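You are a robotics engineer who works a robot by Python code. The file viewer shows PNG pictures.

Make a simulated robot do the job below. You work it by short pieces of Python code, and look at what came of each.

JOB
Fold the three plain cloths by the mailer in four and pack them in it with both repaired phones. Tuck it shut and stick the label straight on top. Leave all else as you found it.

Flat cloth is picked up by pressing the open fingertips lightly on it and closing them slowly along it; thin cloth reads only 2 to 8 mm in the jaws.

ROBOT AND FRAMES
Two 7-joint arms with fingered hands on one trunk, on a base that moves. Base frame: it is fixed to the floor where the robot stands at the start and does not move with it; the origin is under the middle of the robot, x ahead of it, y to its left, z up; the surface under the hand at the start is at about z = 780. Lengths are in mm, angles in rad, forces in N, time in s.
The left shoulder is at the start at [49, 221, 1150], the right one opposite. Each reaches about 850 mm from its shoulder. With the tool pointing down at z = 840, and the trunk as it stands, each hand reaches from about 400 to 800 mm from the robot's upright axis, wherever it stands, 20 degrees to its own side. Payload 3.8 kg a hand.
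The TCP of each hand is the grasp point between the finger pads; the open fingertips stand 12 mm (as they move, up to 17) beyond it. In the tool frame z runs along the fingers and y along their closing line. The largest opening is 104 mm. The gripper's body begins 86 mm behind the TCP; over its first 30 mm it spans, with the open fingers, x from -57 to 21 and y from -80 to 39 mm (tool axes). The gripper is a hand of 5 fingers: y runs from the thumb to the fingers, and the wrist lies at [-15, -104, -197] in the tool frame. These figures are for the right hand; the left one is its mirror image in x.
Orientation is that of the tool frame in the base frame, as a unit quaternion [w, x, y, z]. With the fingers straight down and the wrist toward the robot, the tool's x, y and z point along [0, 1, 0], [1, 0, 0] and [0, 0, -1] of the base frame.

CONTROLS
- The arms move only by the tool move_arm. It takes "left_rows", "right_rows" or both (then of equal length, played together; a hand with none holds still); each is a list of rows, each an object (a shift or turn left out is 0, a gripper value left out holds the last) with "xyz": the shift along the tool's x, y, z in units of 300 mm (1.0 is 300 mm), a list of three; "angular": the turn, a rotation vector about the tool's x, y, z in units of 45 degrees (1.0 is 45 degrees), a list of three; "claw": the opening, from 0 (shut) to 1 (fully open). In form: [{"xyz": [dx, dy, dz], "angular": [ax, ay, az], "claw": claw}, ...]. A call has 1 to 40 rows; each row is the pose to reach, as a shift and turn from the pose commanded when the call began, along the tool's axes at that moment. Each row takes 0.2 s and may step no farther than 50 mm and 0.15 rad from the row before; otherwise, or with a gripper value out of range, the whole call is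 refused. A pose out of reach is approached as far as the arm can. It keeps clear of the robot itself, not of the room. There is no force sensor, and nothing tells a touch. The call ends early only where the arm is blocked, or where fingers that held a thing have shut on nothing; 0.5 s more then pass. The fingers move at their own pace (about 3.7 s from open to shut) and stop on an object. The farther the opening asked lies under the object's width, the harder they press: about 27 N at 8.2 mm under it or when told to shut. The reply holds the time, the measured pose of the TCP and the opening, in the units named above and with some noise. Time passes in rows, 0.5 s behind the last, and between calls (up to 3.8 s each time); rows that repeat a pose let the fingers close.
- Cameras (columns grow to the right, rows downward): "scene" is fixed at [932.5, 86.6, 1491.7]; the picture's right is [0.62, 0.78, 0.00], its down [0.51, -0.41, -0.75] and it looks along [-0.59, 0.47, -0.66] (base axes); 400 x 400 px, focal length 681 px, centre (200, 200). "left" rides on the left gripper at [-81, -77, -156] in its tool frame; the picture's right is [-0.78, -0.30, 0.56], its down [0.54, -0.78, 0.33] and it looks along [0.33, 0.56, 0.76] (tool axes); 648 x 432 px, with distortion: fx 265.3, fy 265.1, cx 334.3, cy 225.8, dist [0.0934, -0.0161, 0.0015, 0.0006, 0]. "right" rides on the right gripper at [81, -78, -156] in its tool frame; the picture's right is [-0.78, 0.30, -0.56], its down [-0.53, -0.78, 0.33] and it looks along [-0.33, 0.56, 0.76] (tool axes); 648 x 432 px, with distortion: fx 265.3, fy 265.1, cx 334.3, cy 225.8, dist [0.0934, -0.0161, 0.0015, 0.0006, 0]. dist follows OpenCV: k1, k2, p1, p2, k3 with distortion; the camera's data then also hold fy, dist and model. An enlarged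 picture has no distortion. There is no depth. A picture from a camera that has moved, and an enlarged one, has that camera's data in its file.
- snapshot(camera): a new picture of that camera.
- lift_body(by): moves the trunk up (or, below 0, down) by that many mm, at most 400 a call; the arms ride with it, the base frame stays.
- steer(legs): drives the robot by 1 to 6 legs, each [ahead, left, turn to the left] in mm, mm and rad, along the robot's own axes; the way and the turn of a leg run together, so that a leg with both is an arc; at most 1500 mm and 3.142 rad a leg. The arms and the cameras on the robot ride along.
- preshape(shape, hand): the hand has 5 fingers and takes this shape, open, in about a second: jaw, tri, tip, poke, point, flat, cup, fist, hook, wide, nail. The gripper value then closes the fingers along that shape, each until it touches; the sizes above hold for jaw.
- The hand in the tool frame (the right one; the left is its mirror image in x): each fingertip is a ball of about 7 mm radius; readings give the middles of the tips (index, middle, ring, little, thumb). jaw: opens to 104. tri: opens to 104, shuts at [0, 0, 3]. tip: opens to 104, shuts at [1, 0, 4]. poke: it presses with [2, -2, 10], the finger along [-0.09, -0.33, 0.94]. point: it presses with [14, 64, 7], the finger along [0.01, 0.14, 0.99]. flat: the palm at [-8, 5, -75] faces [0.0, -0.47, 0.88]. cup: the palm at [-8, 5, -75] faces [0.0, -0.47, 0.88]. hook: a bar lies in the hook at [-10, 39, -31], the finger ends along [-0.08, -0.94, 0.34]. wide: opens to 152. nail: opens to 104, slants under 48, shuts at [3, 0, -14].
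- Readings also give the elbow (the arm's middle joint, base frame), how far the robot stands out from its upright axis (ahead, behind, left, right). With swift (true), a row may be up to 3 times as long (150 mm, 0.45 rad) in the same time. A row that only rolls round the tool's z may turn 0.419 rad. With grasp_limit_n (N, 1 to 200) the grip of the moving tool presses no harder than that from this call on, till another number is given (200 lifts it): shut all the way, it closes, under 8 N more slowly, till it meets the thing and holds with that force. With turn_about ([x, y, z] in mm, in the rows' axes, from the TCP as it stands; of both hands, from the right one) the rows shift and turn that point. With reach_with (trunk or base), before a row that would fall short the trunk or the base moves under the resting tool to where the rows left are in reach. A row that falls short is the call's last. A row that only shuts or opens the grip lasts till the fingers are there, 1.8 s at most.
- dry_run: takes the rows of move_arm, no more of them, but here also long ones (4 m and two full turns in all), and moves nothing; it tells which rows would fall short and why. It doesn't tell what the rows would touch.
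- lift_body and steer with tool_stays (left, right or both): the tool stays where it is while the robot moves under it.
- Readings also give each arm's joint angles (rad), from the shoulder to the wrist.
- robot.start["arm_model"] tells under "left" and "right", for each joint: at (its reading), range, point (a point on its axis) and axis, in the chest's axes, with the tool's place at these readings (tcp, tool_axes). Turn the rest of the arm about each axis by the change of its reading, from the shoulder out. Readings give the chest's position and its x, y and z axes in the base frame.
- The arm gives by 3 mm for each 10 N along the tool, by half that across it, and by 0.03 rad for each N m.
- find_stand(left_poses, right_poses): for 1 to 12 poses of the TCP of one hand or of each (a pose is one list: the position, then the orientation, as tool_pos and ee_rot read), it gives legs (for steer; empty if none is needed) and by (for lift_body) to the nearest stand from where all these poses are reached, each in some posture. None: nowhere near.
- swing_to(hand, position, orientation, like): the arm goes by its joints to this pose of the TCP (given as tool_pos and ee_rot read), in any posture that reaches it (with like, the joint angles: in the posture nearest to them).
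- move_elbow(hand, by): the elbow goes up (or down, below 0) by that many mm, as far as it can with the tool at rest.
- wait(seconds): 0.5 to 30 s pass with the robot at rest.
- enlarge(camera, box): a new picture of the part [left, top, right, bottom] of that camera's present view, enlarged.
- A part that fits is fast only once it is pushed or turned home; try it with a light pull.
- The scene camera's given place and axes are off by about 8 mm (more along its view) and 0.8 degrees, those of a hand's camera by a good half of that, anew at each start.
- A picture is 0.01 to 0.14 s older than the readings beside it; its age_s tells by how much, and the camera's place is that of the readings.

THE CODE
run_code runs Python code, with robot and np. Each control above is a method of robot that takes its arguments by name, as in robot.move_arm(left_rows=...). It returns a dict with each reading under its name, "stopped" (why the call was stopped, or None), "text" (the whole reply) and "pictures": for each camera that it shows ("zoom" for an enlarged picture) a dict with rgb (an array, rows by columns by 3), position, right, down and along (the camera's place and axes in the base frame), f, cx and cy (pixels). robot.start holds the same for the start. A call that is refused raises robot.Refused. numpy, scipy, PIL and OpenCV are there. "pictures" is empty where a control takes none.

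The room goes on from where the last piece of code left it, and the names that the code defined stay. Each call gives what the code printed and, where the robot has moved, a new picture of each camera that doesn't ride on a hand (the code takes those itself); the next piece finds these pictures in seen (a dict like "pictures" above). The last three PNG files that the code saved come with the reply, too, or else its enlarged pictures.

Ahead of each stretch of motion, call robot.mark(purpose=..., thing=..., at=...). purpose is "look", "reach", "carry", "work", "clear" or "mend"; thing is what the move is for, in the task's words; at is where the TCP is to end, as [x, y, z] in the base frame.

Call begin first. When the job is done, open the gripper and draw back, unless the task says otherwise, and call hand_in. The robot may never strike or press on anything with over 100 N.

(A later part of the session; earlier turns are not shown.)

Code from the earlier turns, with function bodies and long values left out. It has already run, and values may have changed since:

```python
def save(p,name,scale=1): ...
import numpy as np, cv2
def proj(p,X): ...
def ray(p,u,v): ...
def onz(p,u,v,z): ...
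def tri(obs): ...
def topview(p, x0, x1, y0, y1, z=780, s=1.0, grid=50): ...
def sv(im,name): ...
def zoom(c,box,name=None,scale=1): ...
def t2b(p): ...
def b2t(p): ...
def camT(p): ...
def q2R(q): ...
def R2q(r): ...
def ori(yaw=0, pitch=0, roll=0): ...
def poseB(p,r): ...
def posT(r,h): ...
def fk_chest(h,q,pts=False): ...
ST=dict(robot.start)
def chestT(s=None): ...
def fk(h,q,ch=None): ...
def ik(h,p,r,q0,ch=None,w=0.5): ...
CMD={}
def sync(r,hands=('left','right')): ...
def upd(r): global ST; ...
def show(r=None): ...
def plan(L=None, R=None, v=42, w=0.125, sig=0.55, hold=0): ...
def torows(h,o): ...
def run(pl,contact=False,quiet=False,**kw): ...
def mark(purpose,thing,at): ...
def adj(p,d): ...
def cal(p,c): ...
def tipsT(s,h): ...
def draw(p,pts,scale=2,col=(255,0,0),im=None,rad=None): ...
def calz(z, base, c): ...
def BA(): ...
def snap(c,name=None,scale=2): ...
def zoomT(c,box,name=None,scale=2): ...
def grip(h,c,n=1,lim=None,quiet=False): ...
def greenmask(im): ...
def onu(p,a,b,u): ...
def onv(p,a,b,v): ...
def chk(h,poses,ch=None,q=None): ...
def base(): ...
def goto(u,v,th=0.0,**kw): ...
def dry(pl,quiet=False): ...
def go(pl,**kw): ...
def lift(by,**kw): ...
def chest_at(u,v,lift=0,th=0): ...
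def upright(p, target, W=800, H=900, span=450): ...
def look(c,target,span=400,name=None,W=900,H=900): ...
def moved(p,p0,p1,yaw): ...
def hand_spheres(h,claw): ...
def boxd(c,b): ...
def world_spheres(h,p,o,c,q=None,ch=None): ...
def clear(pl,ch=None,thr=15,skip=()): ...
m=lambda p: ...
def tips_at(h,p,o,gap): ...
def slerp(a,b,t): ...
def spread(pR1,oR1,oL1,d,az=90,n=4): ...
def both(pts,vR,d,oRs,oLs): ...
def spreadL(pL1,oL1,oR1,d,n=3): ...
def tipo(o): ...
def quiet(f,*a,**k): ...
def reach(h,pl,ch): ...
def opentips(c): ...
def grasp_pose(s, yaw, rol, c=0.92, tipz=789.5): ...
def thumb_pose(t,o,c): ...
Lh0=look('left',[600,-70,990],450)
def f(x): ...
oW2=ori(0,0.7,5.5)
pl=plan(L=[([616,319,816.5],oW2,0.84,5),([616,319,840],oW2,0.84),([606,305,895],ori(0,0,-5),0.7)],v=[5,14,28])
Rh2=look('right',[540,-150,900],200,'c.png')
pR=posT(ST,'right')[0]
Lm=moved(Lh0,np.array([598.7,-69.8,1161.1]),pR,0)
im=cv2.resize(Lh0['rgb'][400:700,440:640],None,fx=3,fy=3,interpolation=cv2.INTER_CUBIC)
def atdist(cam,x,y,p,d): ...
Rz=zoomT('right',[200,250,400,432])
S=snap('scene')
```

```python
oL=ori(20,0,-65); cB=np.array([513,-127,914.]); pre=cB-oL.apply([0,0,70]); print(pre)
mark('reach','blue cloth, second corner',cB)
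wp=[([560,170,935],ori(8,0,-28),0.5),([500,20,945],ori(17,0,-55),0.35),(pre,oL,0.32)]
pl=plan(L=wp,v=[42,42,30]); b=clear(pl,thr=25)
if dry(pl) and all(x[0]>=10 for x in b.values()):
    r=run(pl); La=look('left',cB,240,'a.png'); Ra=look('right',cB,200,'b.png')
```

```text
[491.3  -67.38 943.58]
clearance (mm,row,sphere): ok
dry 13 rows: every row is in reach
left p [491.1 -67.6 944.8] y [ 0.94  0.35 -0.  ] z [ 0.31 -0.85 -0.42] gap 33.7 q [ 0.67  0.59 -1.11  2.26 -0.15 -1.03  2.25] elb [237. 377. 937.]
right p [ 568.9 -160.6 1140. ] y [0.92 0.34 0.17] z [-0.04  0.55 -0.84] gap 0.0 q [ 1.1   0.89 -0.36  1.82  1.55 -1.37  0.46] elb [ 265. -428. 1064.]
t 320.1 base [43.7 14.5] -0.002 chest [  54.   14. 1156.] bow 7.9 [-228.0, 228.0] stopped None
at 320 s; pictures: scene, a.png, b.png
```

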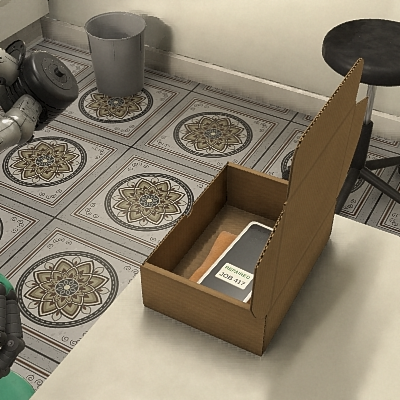

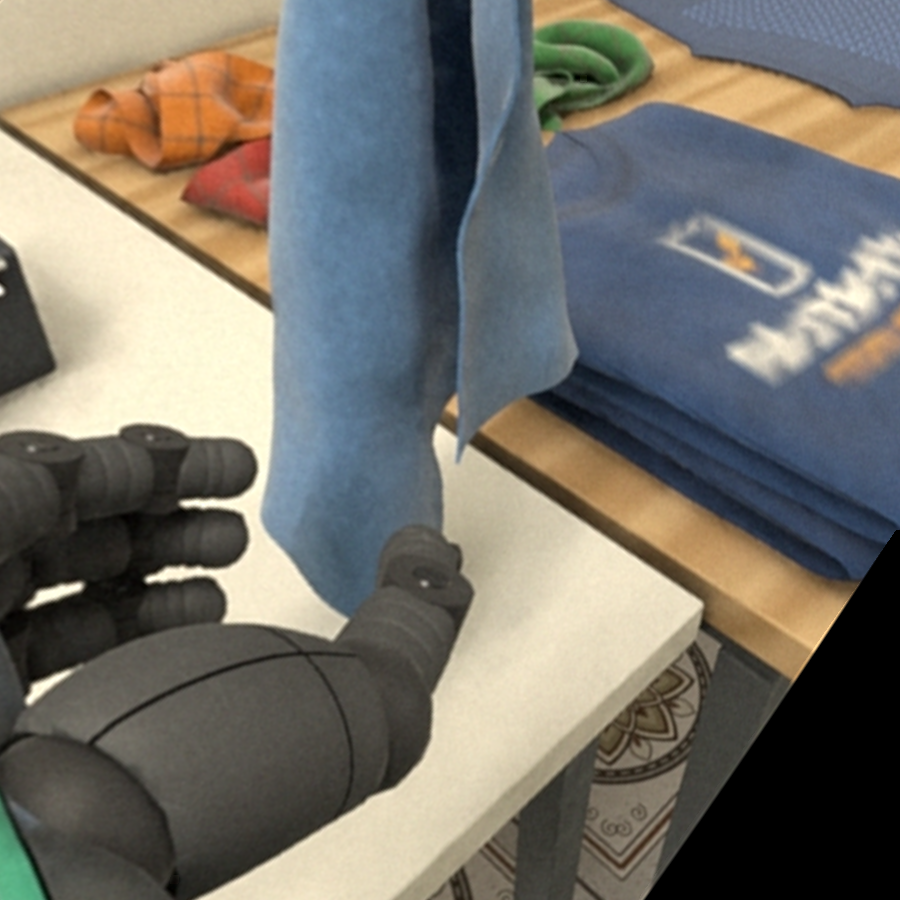

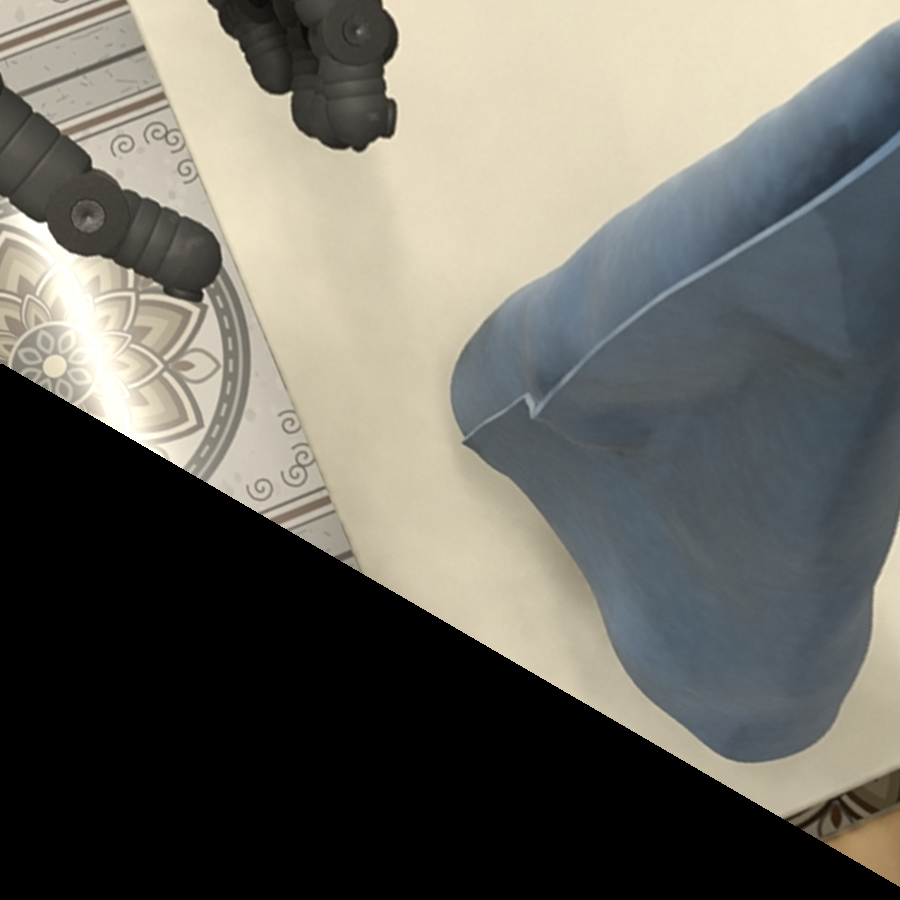

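```python
def xcal(Lcam,Rcam,h,pl_,pr_):
    # shift the other camera so that it sees hand h's tips where its own camera does
    T=tipsT(ST,h); own,oth,po,pt=(Lcam,Rcam,pl_,pr_) if h=='left' else (Rcam,Lcam,pr_,pl_); ds=[]
    for i,a,b in zip((4,0),po,pt):
        X=own['position']+ray(own,*a)*np.linalg.norm(T[i]-own['position']); r=ray(oth,*b); d=X-oth['position']; ds.append(d-r*(d@r)); print(' tip',i,(X-T[i]).round(1),ds[-1].round(1))
    q=dict(oth); q['position']=oth['position']+np.mean(ds,0); return q
Rq=xcal(La,Ra,'left',[(412,555),(226,466)],[(187,257),(352,115)])
cB,e=tri([(La,459,463),(Rq,463,442)]); print('corner',cB.round(1),e.round(1),np.linalg.norm(cB-pR).round())
k,e=tri([(La,460,245),(Rq,527,398)]); print('kink',k.round(1),e.round(1))
m,e=tri([(La,520,402),(Rq,585,575)]); print('lower edge',m.round(1),e.round(1))
m2,e=tri([(La,577,360),(Rq,640,690)]); print('lobe R',m2.round(1),e.round(1))
print('near lobe at z',[onz(Rq,452,400,z).round() for z in (910,870,840)],[onz(La,438,450,z).round() for z in (915,900,880)])
```

```text
tip 4 [2.7 1.7 0.8] [-3.1 -2.4 -0.9]
 tip 0 [ 0.6  2.1 -0.5] [-3.5 -3.1 -1.7]
corner [ 512.7 -128.9  908.6] [0.9 0.9] 240.0
kink [ 521.8 -138.2  968. ] [0.6 0.6]
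lower edge [ 526.  -166.7  900.7] [2. 2.]
lobe R [ 527.  -194.9  901.1] [1.8 1.8]
near lobe at z [array([ 515., -119.,  910.]), array([ 519., -109.,  870.]), array([ 522., -102.,  840.])] [array([ 514., -124.,  915.]), array([ 526., -135.,  900.]), array([ 542., -150.,  880.])]
at 320 s; pictures: none, as the robot has not moved
```

```python
e1=(k-cB)/np.linalg.norm(k-cB); e2=(m-cB)/np.linalg.norm(m-cB)
pin=cB+12*e1+11*e2-np.array([1.5,2,0]); oL=ori(17,0,-74)
tcp=pin-oL.apply([-3,0,3.5]); y=oL.apply([0,1,0]); z=oL.apply([0,0,1]); print(pin,tcp)
wp=[(tcp-11.5*y-35*z,oL,0.25),(tcp-11.5*y,oL,0.25,3)]
pl=plan(L=wp,v=[18,10]); b=clear(pl,thr=25)
if dry(pl):
    r=run(pl); La2=look('left',cB,160,'a.png'); Ra2=look('right',cB,140,'b.png')
```

```text
[ 516.56 -142.89  918.18] [ 515.34 -138.88  916.26]
clearance (mm,row,sphere): ok
dry 8 rows: every row is in reach
left p [ 504.1 -142.2  916.9] y [ 0.96  0.29 -0.  ] z [ 0.28 -0.92 -0.27] gap 26.6 q [ 0.6   0.37 -1.14  1.99 -0.39 -0.79  2.37] elb [230. 315. 904.]
right p [ 569.1 -160.7 1140. ] y [0.92 0.34 0.17] z [-0.04  0.55 -0.84] gap 0.0 q [ 1.1   0.89 -0.36  1.82  1.55 -1.37  0.46] elb [ 265. -428. 1064.]
t 322.0 base [43.7 14.5] -0.002 chest [  54.   14. 1156.] bow 7.9 [-228.0, 228.0] stopped None
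at 324 s; pictures: scene, a.png, b.png
```

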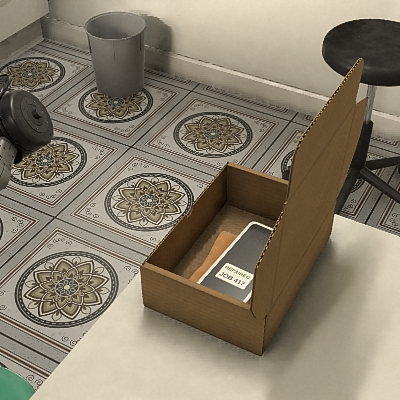

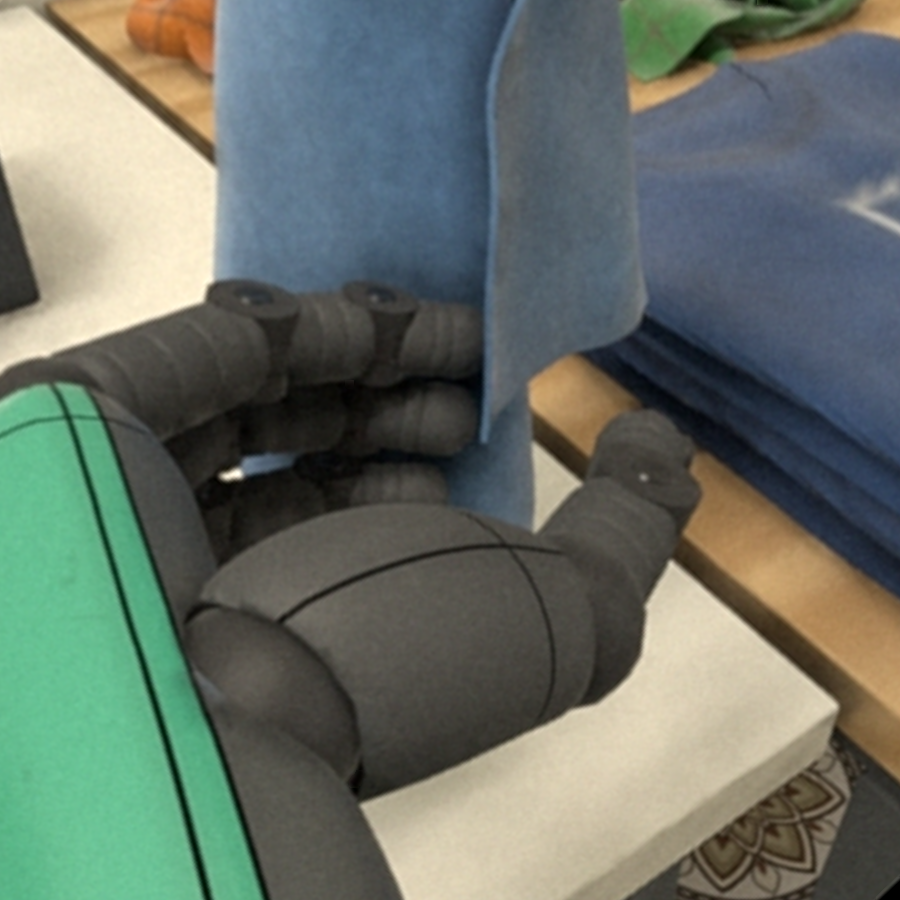

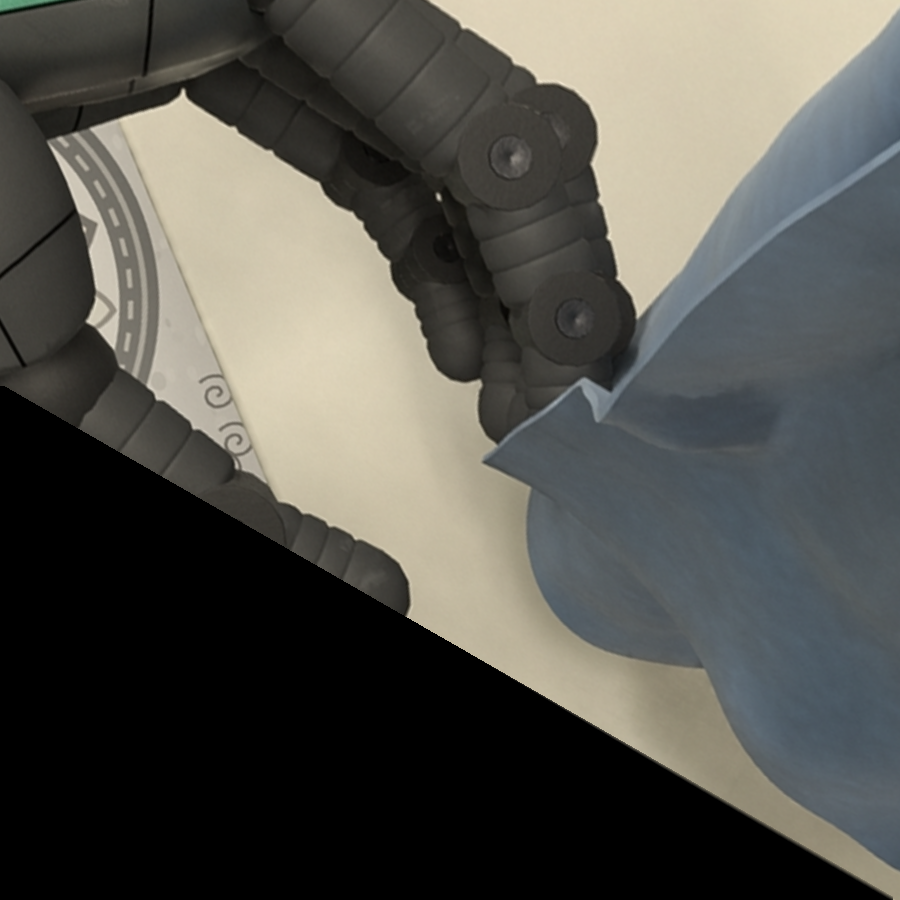

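```python
Rq2=dict(Ra2); Rq2['position']=Ra2['position']+(Rq['position']-Ra['position'])
c2,e=tri([(La2,484,442),(Rq2,484,462)]); k2,_=tri([(La2,492,90),(Rq2,583,382)]); p,o=posT(ST,'left'); print(c2.round(1),e,o.inv().apply(c2-[1.5,2,0]-p).round(1),o.inv().apply(k2-[1.5,2,0]-p).round(1)); print(ST['left_fingertips'])
```

```text
[ 513.  -135.9  907. ] [0.67 0.67] [10.   8.4  0.8] [-51.5  15.8  -6.4]
[[-6.6, 19.3, 3.9], [11.0, 20.1, 3.4], [27.7, 20.4, 0.3], [42.9, 22.3, -12.0], [0.9, -21.9, 2.8]]
at 324 s; pictures: none, as the robot has not moved
```

```python
p,o=CMD['left']; p1=p+o.apply([1,0,8.5])
pl={'left':[(p+(p1-p)*0.5,o,0.25),(p1,o,0.2),(p1,o,0.14),(p1,o,0.08),(p1,o,0.0),(p1,o,0.0),(p1,o,0.0),(p1,o,0.0)]}
r=run(pl,grasp_limit_n=12); La3=look('left',cB,160,'a.png'); Ra3=look('right',cB,140,'b.png'); print(ST['left_fingertips'])
```

```text
left p [ 506.4 -148.9  913.4] y [ 0.96  0.3  -0.  ] z [ 0.28 -0.92 -0.27] gap 0.0 q [ 0.62  0.35 -1.16  1.96 -0.4  -0.79  2.4 ] elb [235. 310. 904.]
right p [ 569.1 -160.7 1140.1] y [0.92 0.34 0.17] z [-0.04  0.55 -0.84] gap 0.0 q [ 1.1   0.89 -0.36  1.82  1.55 -1.37  0.46] elb [ 265. -428. 1063.]
t 327.8 base [43.7 14.5] -0.002 chest [  54.   14. 1156.] bow 7.9 [-228.0, 228.0] stopped None
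[[-4.8, 5.1, 5.1], [10.6, 1.4, 3.7], [27.4, -0.3, 0.8], [42.6, 1.1, -12.0], [0.5, -3.4, 4.2]]
at 328 s; pictures: scene, a.png, b.png
```

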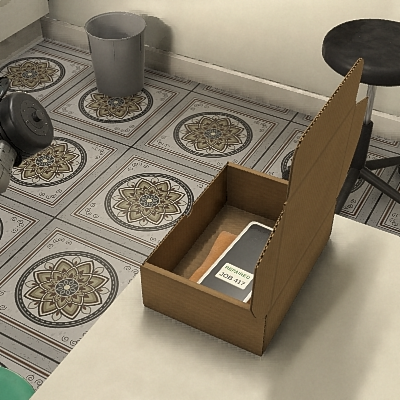

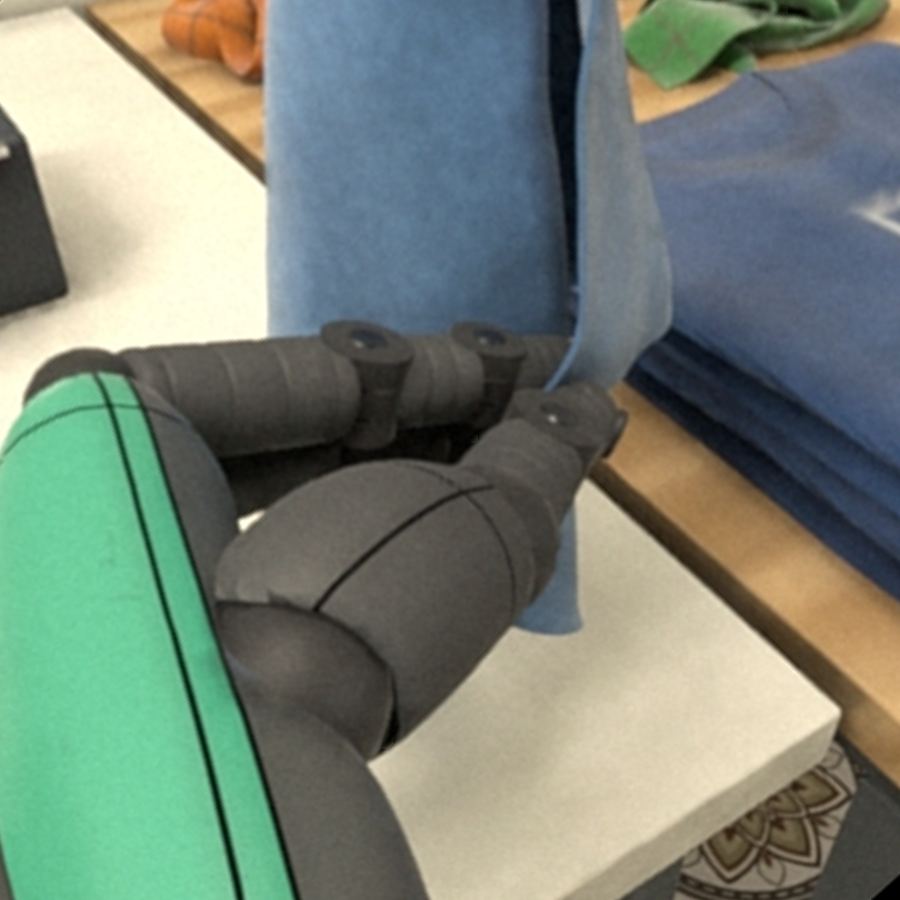

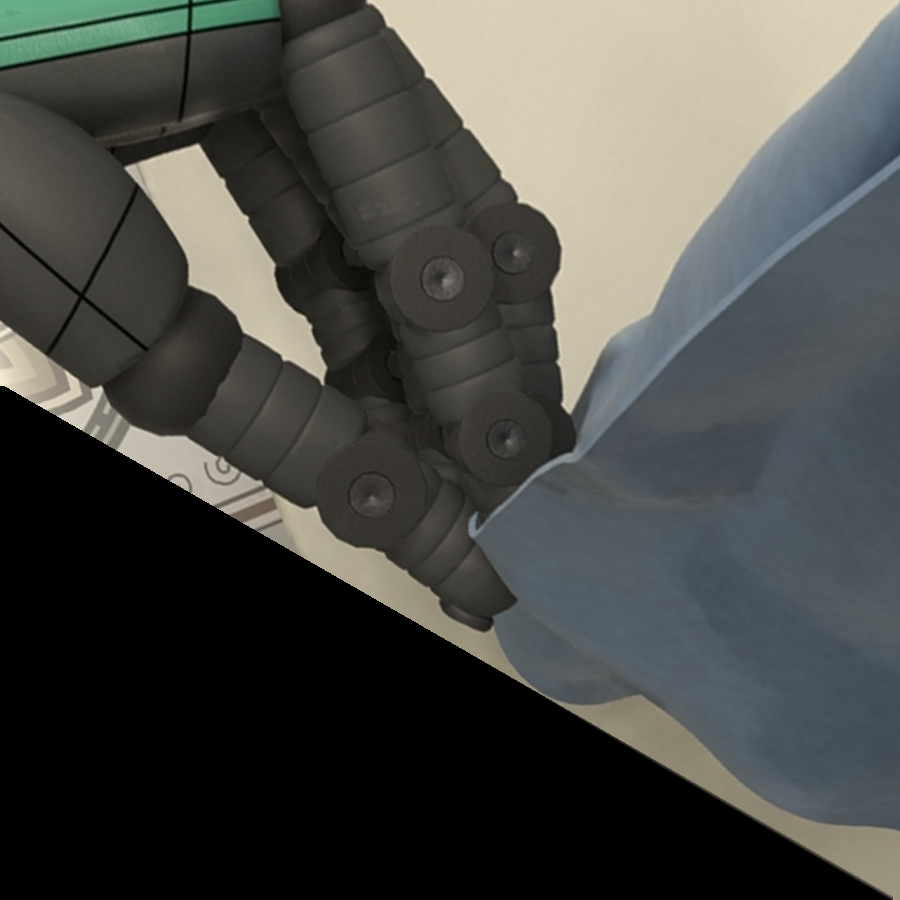

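```python
mark('work','spread and fold blue cloth',[470,67,1045])
Lw,Rw=spread([470,-163,1047],ori(18,4,16),ori(-10,4,-12),229)
pl=plan(L=Lw,R=Rw,v=36,w=0.11); b=clear(pl,thr=20)
D=[np.linalg.norm(a[0]-b_[0]) for a,b_ in zip(pl['left'],pl['right'])]; print(np.round(D))
if dry(pl) and all(x[0]>=8 for x in b.values()):
    r=run(pl); c_=[470,-48,930]; look('left',c_,420,'a.png'); look('right',c_,420,'b.png')
```

```text
clearance (mm,row,sphere): ok
[233. 227. 223. 222. 220. 221. 221. 220. 221. 222. 223. 227. 229.]
dry 13 rows: every row is in reach
left p [ 470.7   66.  1047.2] y [ 0.98 -0.18  0.07] z [ 0.03 -0.21 -0.98] gap 0.0 q [ 1.52  0.89 -1.1   2.34  1.09 -1.47  1.26] elb [ 297.  446. 1125.]
right p [ 469.9 -162.9 1047.5] y [0.95 0.31 0.07] z [-0.03  0.29 -0.96] gap 0.0 q [ 0.75  1.22 -0.27  2.32  1.42 -1.29  0.66] elb [ 176. -479. 1079.]
t 331.4 base [43.7 14.5] -0.002 chest [  54.   15. 1156.] bow 7.9 [-228.0, 228.0] stopped None
at 333 s; pictures: scene, a.png, b.png
```

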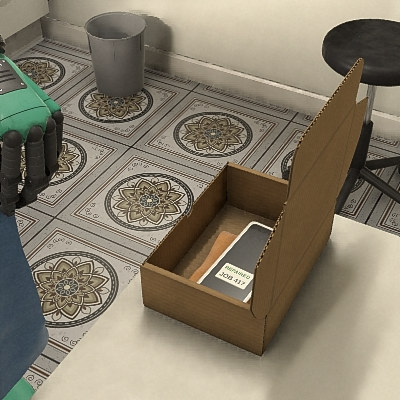

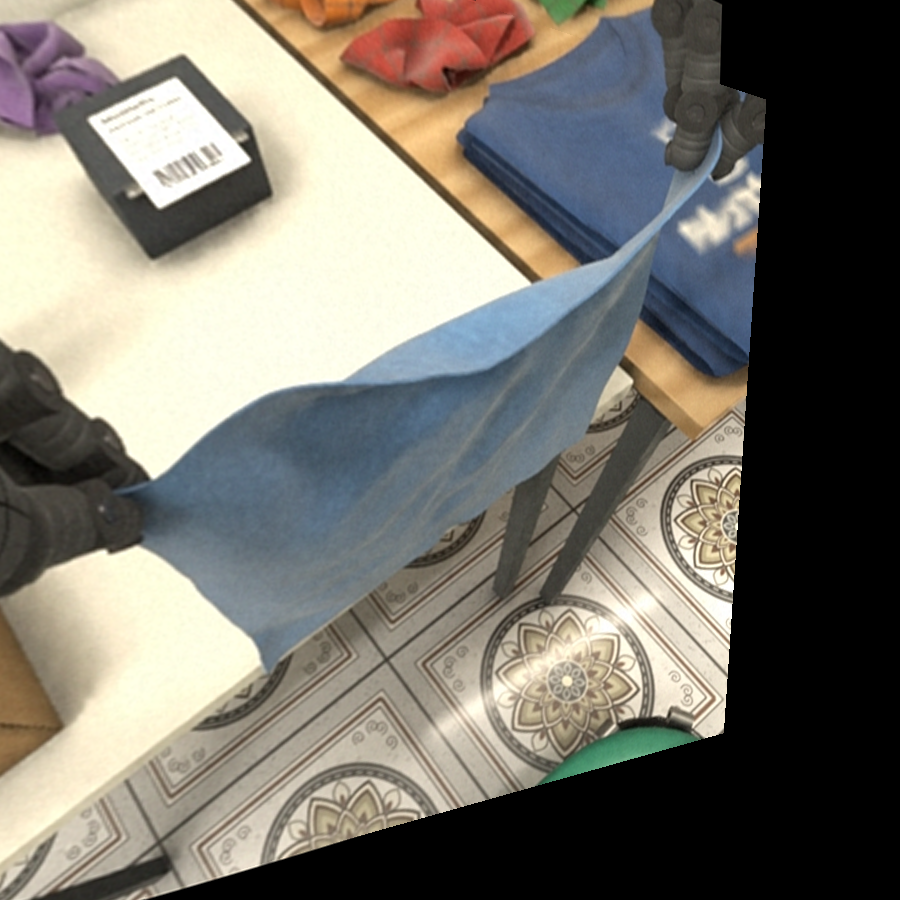

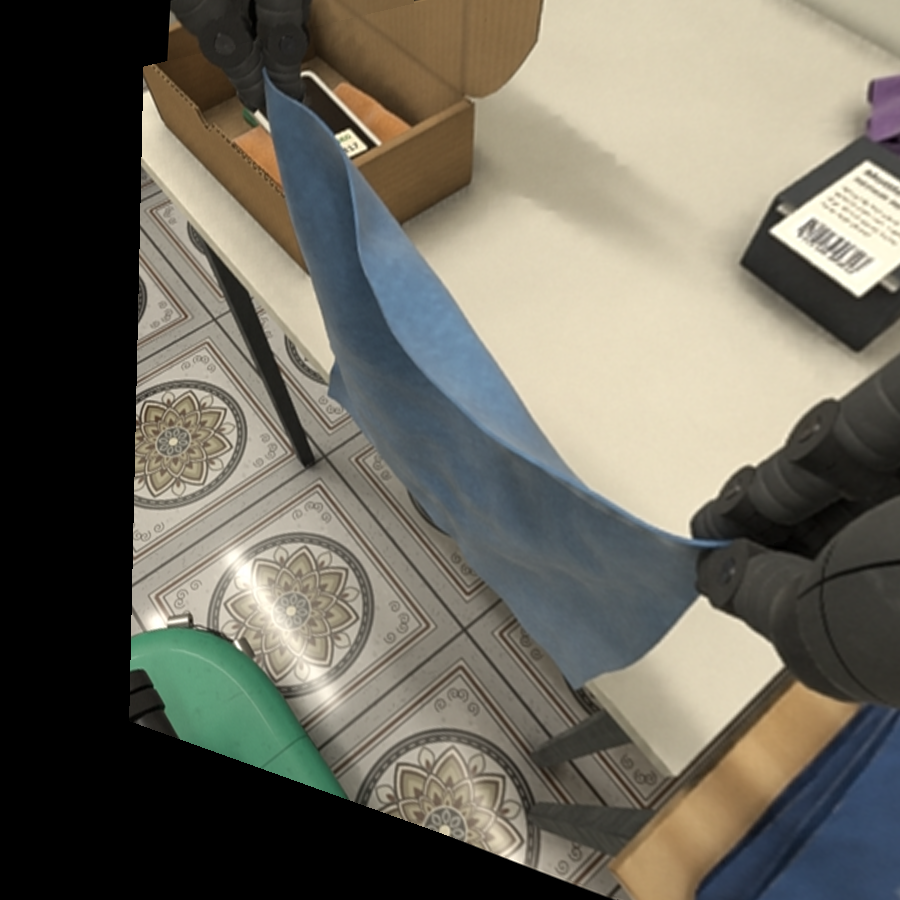

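```python
pts=[(456,1000),(450,900),(480,850),(540,832),(640,830),(738,830),(705,864),(640,886)]
Lw,Rw=both(pts,-163,231,[ori(16,2,14),ori(14,2,12),ori(12,2,10),ori(10,2,8)],[ori(-9,2,-10),ori(-8,2,-8),ori(-8,2,-6),ori(-8,2,-4)])
pl=plan(L=Lw,R=Rw,v=[30,32,26,28,30,26,18,22]); b=clear(pl,thr=20)
if dry(pl) and all(x[0]>=5 for x in b.values()):
    r=run(pl); c_=[570,-48,800]; Lf=look('left',c_,400,'a.png'); Rf=look('right',c_,400,'b.png')
```

```text
clearance (mm,row,sphere): {('left', 'flapR'): (9, 16, 23)}
dry 24 rows: every row is in reach
left p [641.   68.5 886. ] y [ 0.99 -0.14  0.04] z [ 0.03 -0.07 -1.  ] gap 0.0 q [ 1.39  0.61 -1.38  1.66  0.79 -1.14  1.02] elb [ 339.  378. 1076.]
right p [ 640.3 -163.4  888.3] y [0.98 0.17 0.04] z [ 0.02  0.14 -0.99] gap 0.0 q [ 0.87  0.73 -0.67  1.72  0.81 -1.2   0.49] elb [ 263. -387.  995.]
t 339.2 base [43.7 14.5] -0.002 chest [  54.   14. 1156.] bow 7.9 [-228.0, 228.0] stopped None
at 339 s; pictures: scene, a.png, b.png
```

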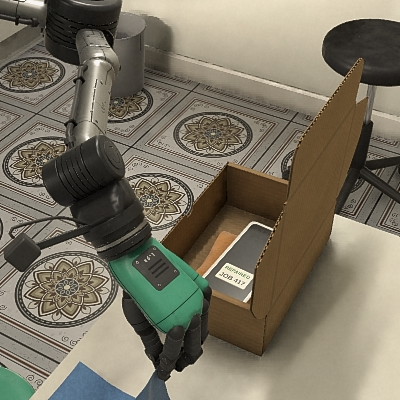

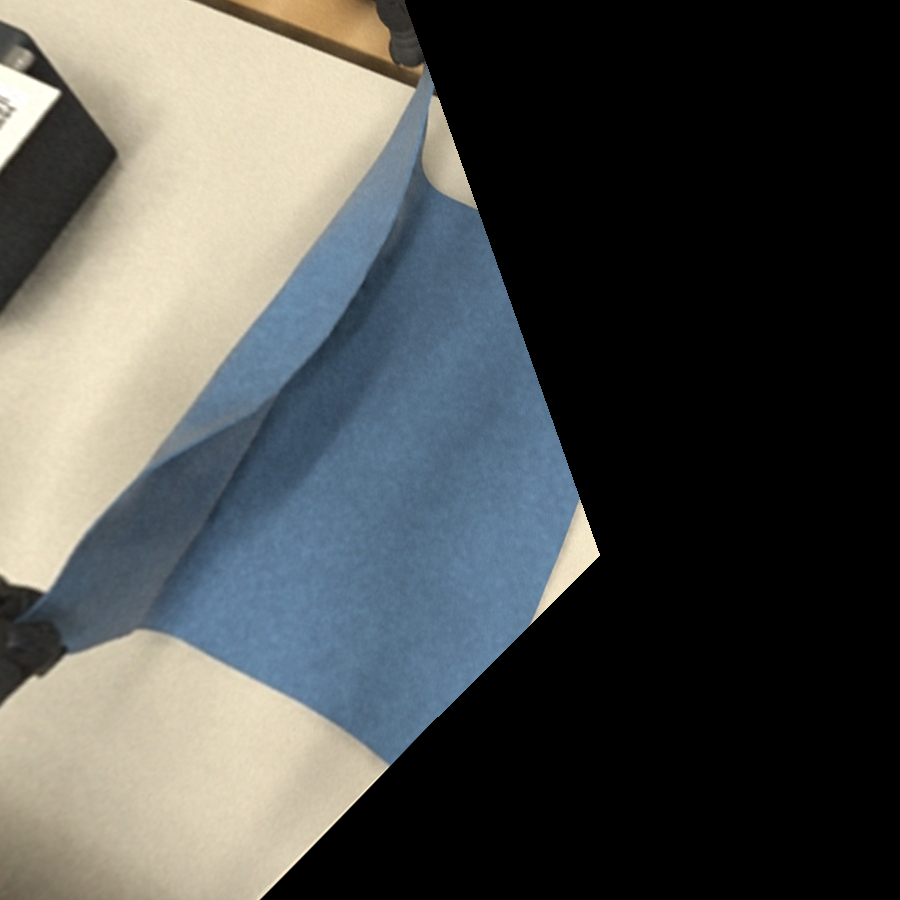

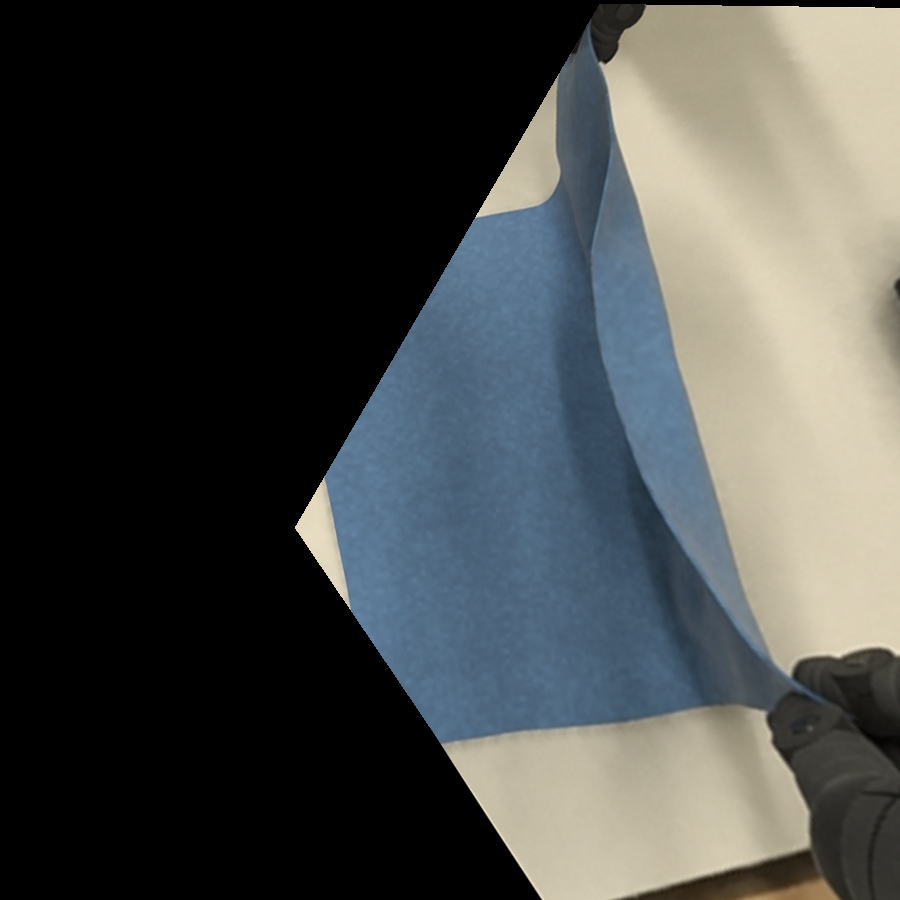

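```python
print('L hem',[onz(Lf,x,y,779).round() for x,y in[(579,500),(533,621)]],'L side',[onz(Lf,x,y,779).round() for x,y in[(389,764),(250,672),(478,209)]])
print('R hem',[onz(Rf,x,y,783).round() for x,y in[(325,479),(351,608)]],'R side',[onz(Rf,x,y,783).round() for x,y in[(442,742),(640,719),(477,218)]])
Sf=look('scene',[540,70,780],200,'a.png')
Lz=zoomT('left',[380,100,648,432]); sv(topview(Lz,480,700,-200,120,z=779,s=2.5),'b.png')
```

```text
L hem [array([507., -57., 779.]), array([505.,   3., 779.])] L side [array([537.,  82., 779.]), array([609.,  76., 779.]), array([ 616., -180.,  779.])]
R hem [array([511., -44., 783.]), array([ 513., -104.,  783.])] R side [array([ 541., -165.,  783.]), array([ 623., -174.,  783.]), array([614.,  83., 783.])]
at 339 s; pictures: a.png, b.png
```

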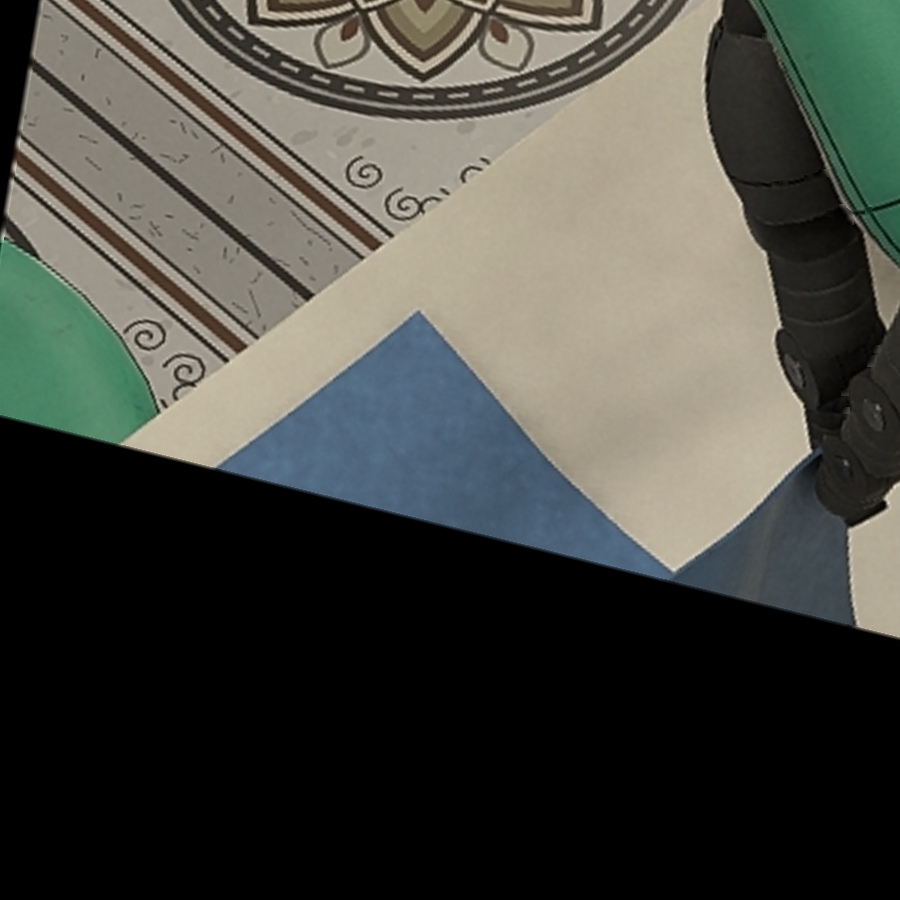

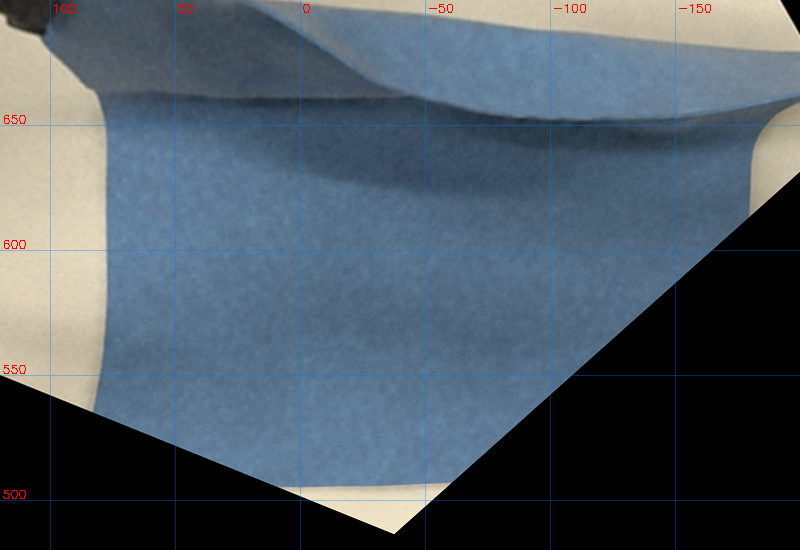

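```python
Lw=[([580,71,866],ori(-6,10,-3),0),([540,74,834],ori(-4,18,-2),0),([521,75,810],ori(-3,20,-2),0)]
Rw=[([585,-160,868],ori(9,10,6),0),([549,-156,837],ori(8,18,5),0),([531,-155,813],ori(7,20,4),0)]
pl=plan(L=Lw,R=Rw,v=[22,18,12]); b=clear(pl,thr=20)
if dry(pl) and all(x[0]>=5 for x in b.values()):
    r=run(pl); Lf=look('left',[540,50,790],260,'a.png'); Rf=look('right',[545,-130,790],260,'b.png'); snap('left','c.png')
```

```text
clearance (mm,row,sphere): ok
dry 10 rows: every row is in reach
left p [520.8  74.5 810.8] y [ 0.94 -0.05  0.34] z [ 0.34 -0.06 -0.94] gap 0.0 q [ 1.1   0.79 -1.59  2.15 -0.04 -1.28  1.58] elb [ 281.  421. 1020.]
right p [ 530.7 -154.9  813.6] y [0.93 0.11 0.34] z [ 0.33  0.11 -0.94] gap 0.0 q [ 0.23  0.94 -0.59  2.2   0.08 -0.87  0.98] elb [ 134. -433.  967.]
t 342.0 base [43.7 14.5] -0.002 chest [  54.   15. 1155.] bow 7.9 [-228.0, 228.0] stopped None
at 342 s; pictures: scene, a.png, b.png, c.png
```

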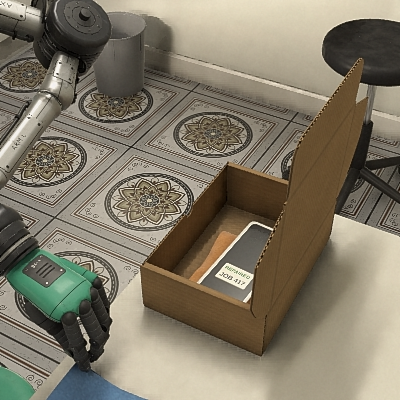

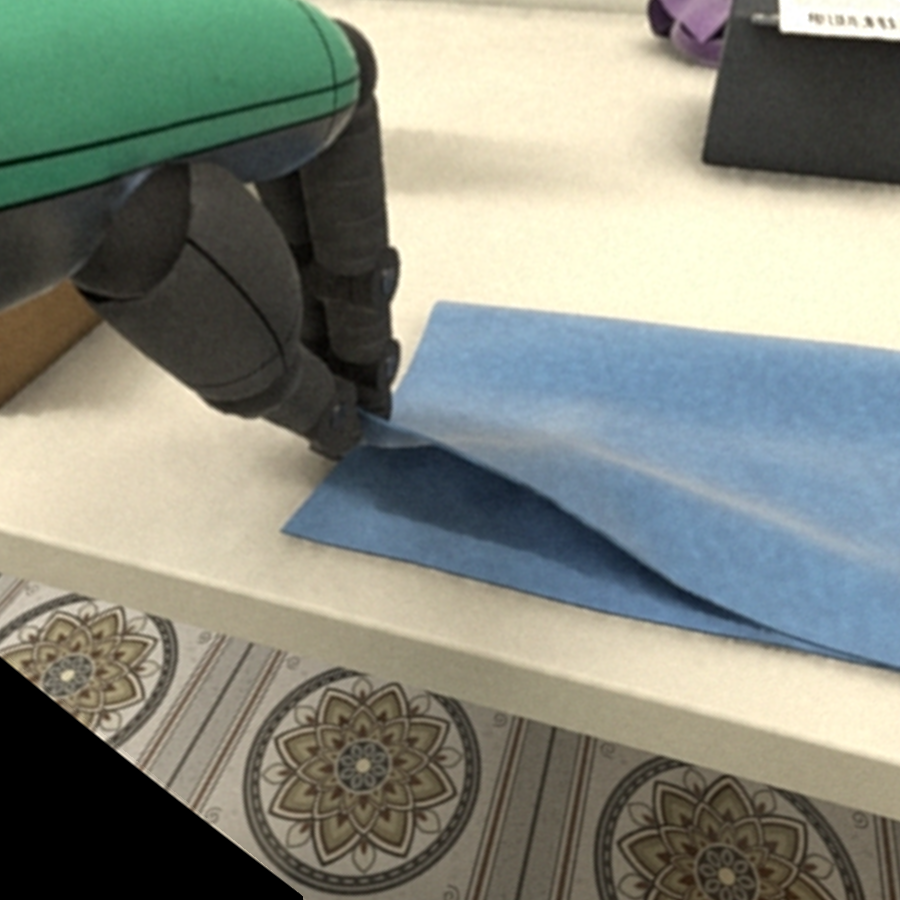

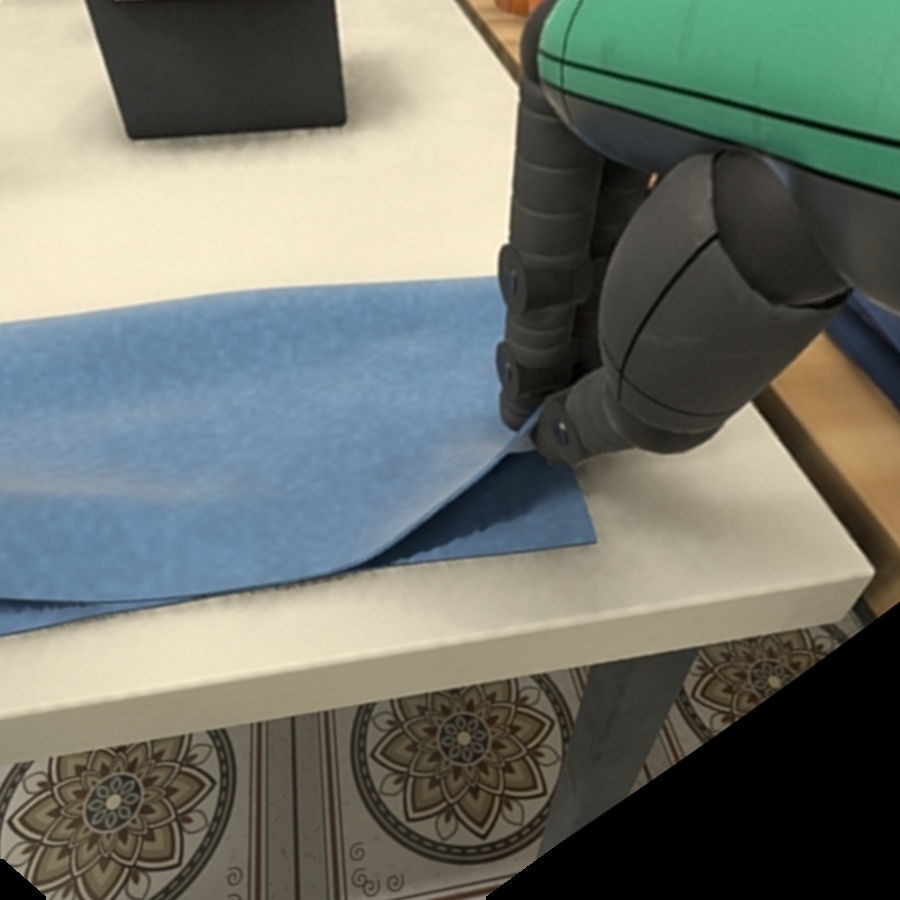

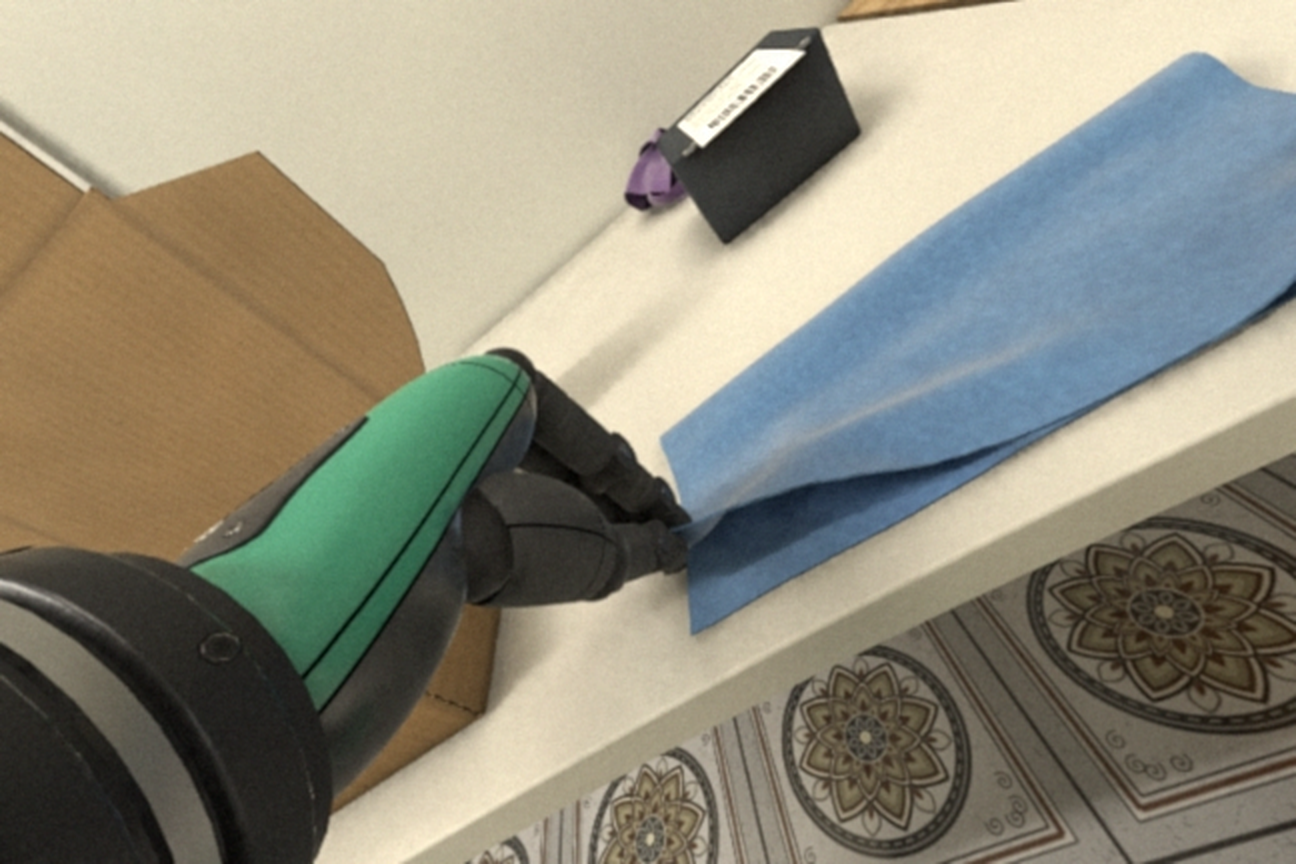

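```python
oL_=CMD['left'][1]; oR_=CMD['right'][1]
Lw=[([520,75,803],oL_,0,2),([518,75,803],oL_,0.2,4),([508,75,806],oL_,0.25,2),([508,75,835],oL_,0.3)]
Rw=[([531,-155,807],oR_,0,2),([529,-155,807],oR_,0.2,4),([519,-155,810],oR_,0.25,2),([519,-157,839],oR_,0.3)]
pl=plan(L=Lw,R=Rw,v=[6,6,8,18])
if dry(pl):
    r=run(pl,quiet=True)
    mark('reach','blue cloth, middle of the strip',[568,-42,835])
    pl=plan(L=[([545,30,865],ori(-45,8,0),0.45),([566,-38,840],ori(-90,1,0),0.55)],R=[([555,-225,890],ori(35,12,2),0.4),([600,-280,915],ori(60,6,0),0.5)],v=[40,35],w=0.135); b=clear(pl,thr=20)
    if dry(pl) and all(x[0]>=8 for x in b.values()):
        r=run(pl)
    Lz=snap('left'); Rz=snap('right'); sv(topview(Lz,470,670,-210,130,z=781,s=2.5),'a.png'); sv(topview(Rz,470,670,-210,130,z=785,s=2.5),'b.png'); Sf=look('scene',[540,70,780],200,'c.png')
```

```text
dry 12 rows: every row is in reach
clearance (mm,row,sphere): ok
dry 14 rows: every row is in reach
left p [566.4 -38.1 839.9] y [ 0.   -1.    0.02] z [ 0.   -0.02 -1.  ] gap 55.9 q [ 1.47  0.39 -1.56  1.32  1.84 -0.92 -0.81] elb [ 368.  317. 1083.]
right p [ 600.1 -279.7  915.1] y [0.5  0.86 0.11] z [ 0.05  0.09 -0.99] gap 51.1 q [ 0.93  1.01 -0.63  1.48  1.72 -1.24 -0.85] elb [ 229. -446. 1049.]
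t 349.4 base [43.7 14.5] -0.002 chest [  54.   15. 1156.] bow 7.9 [-228.0, 228.0] stopped None
at 349 s; pictures: scene, a.png, b.png, c.png
```

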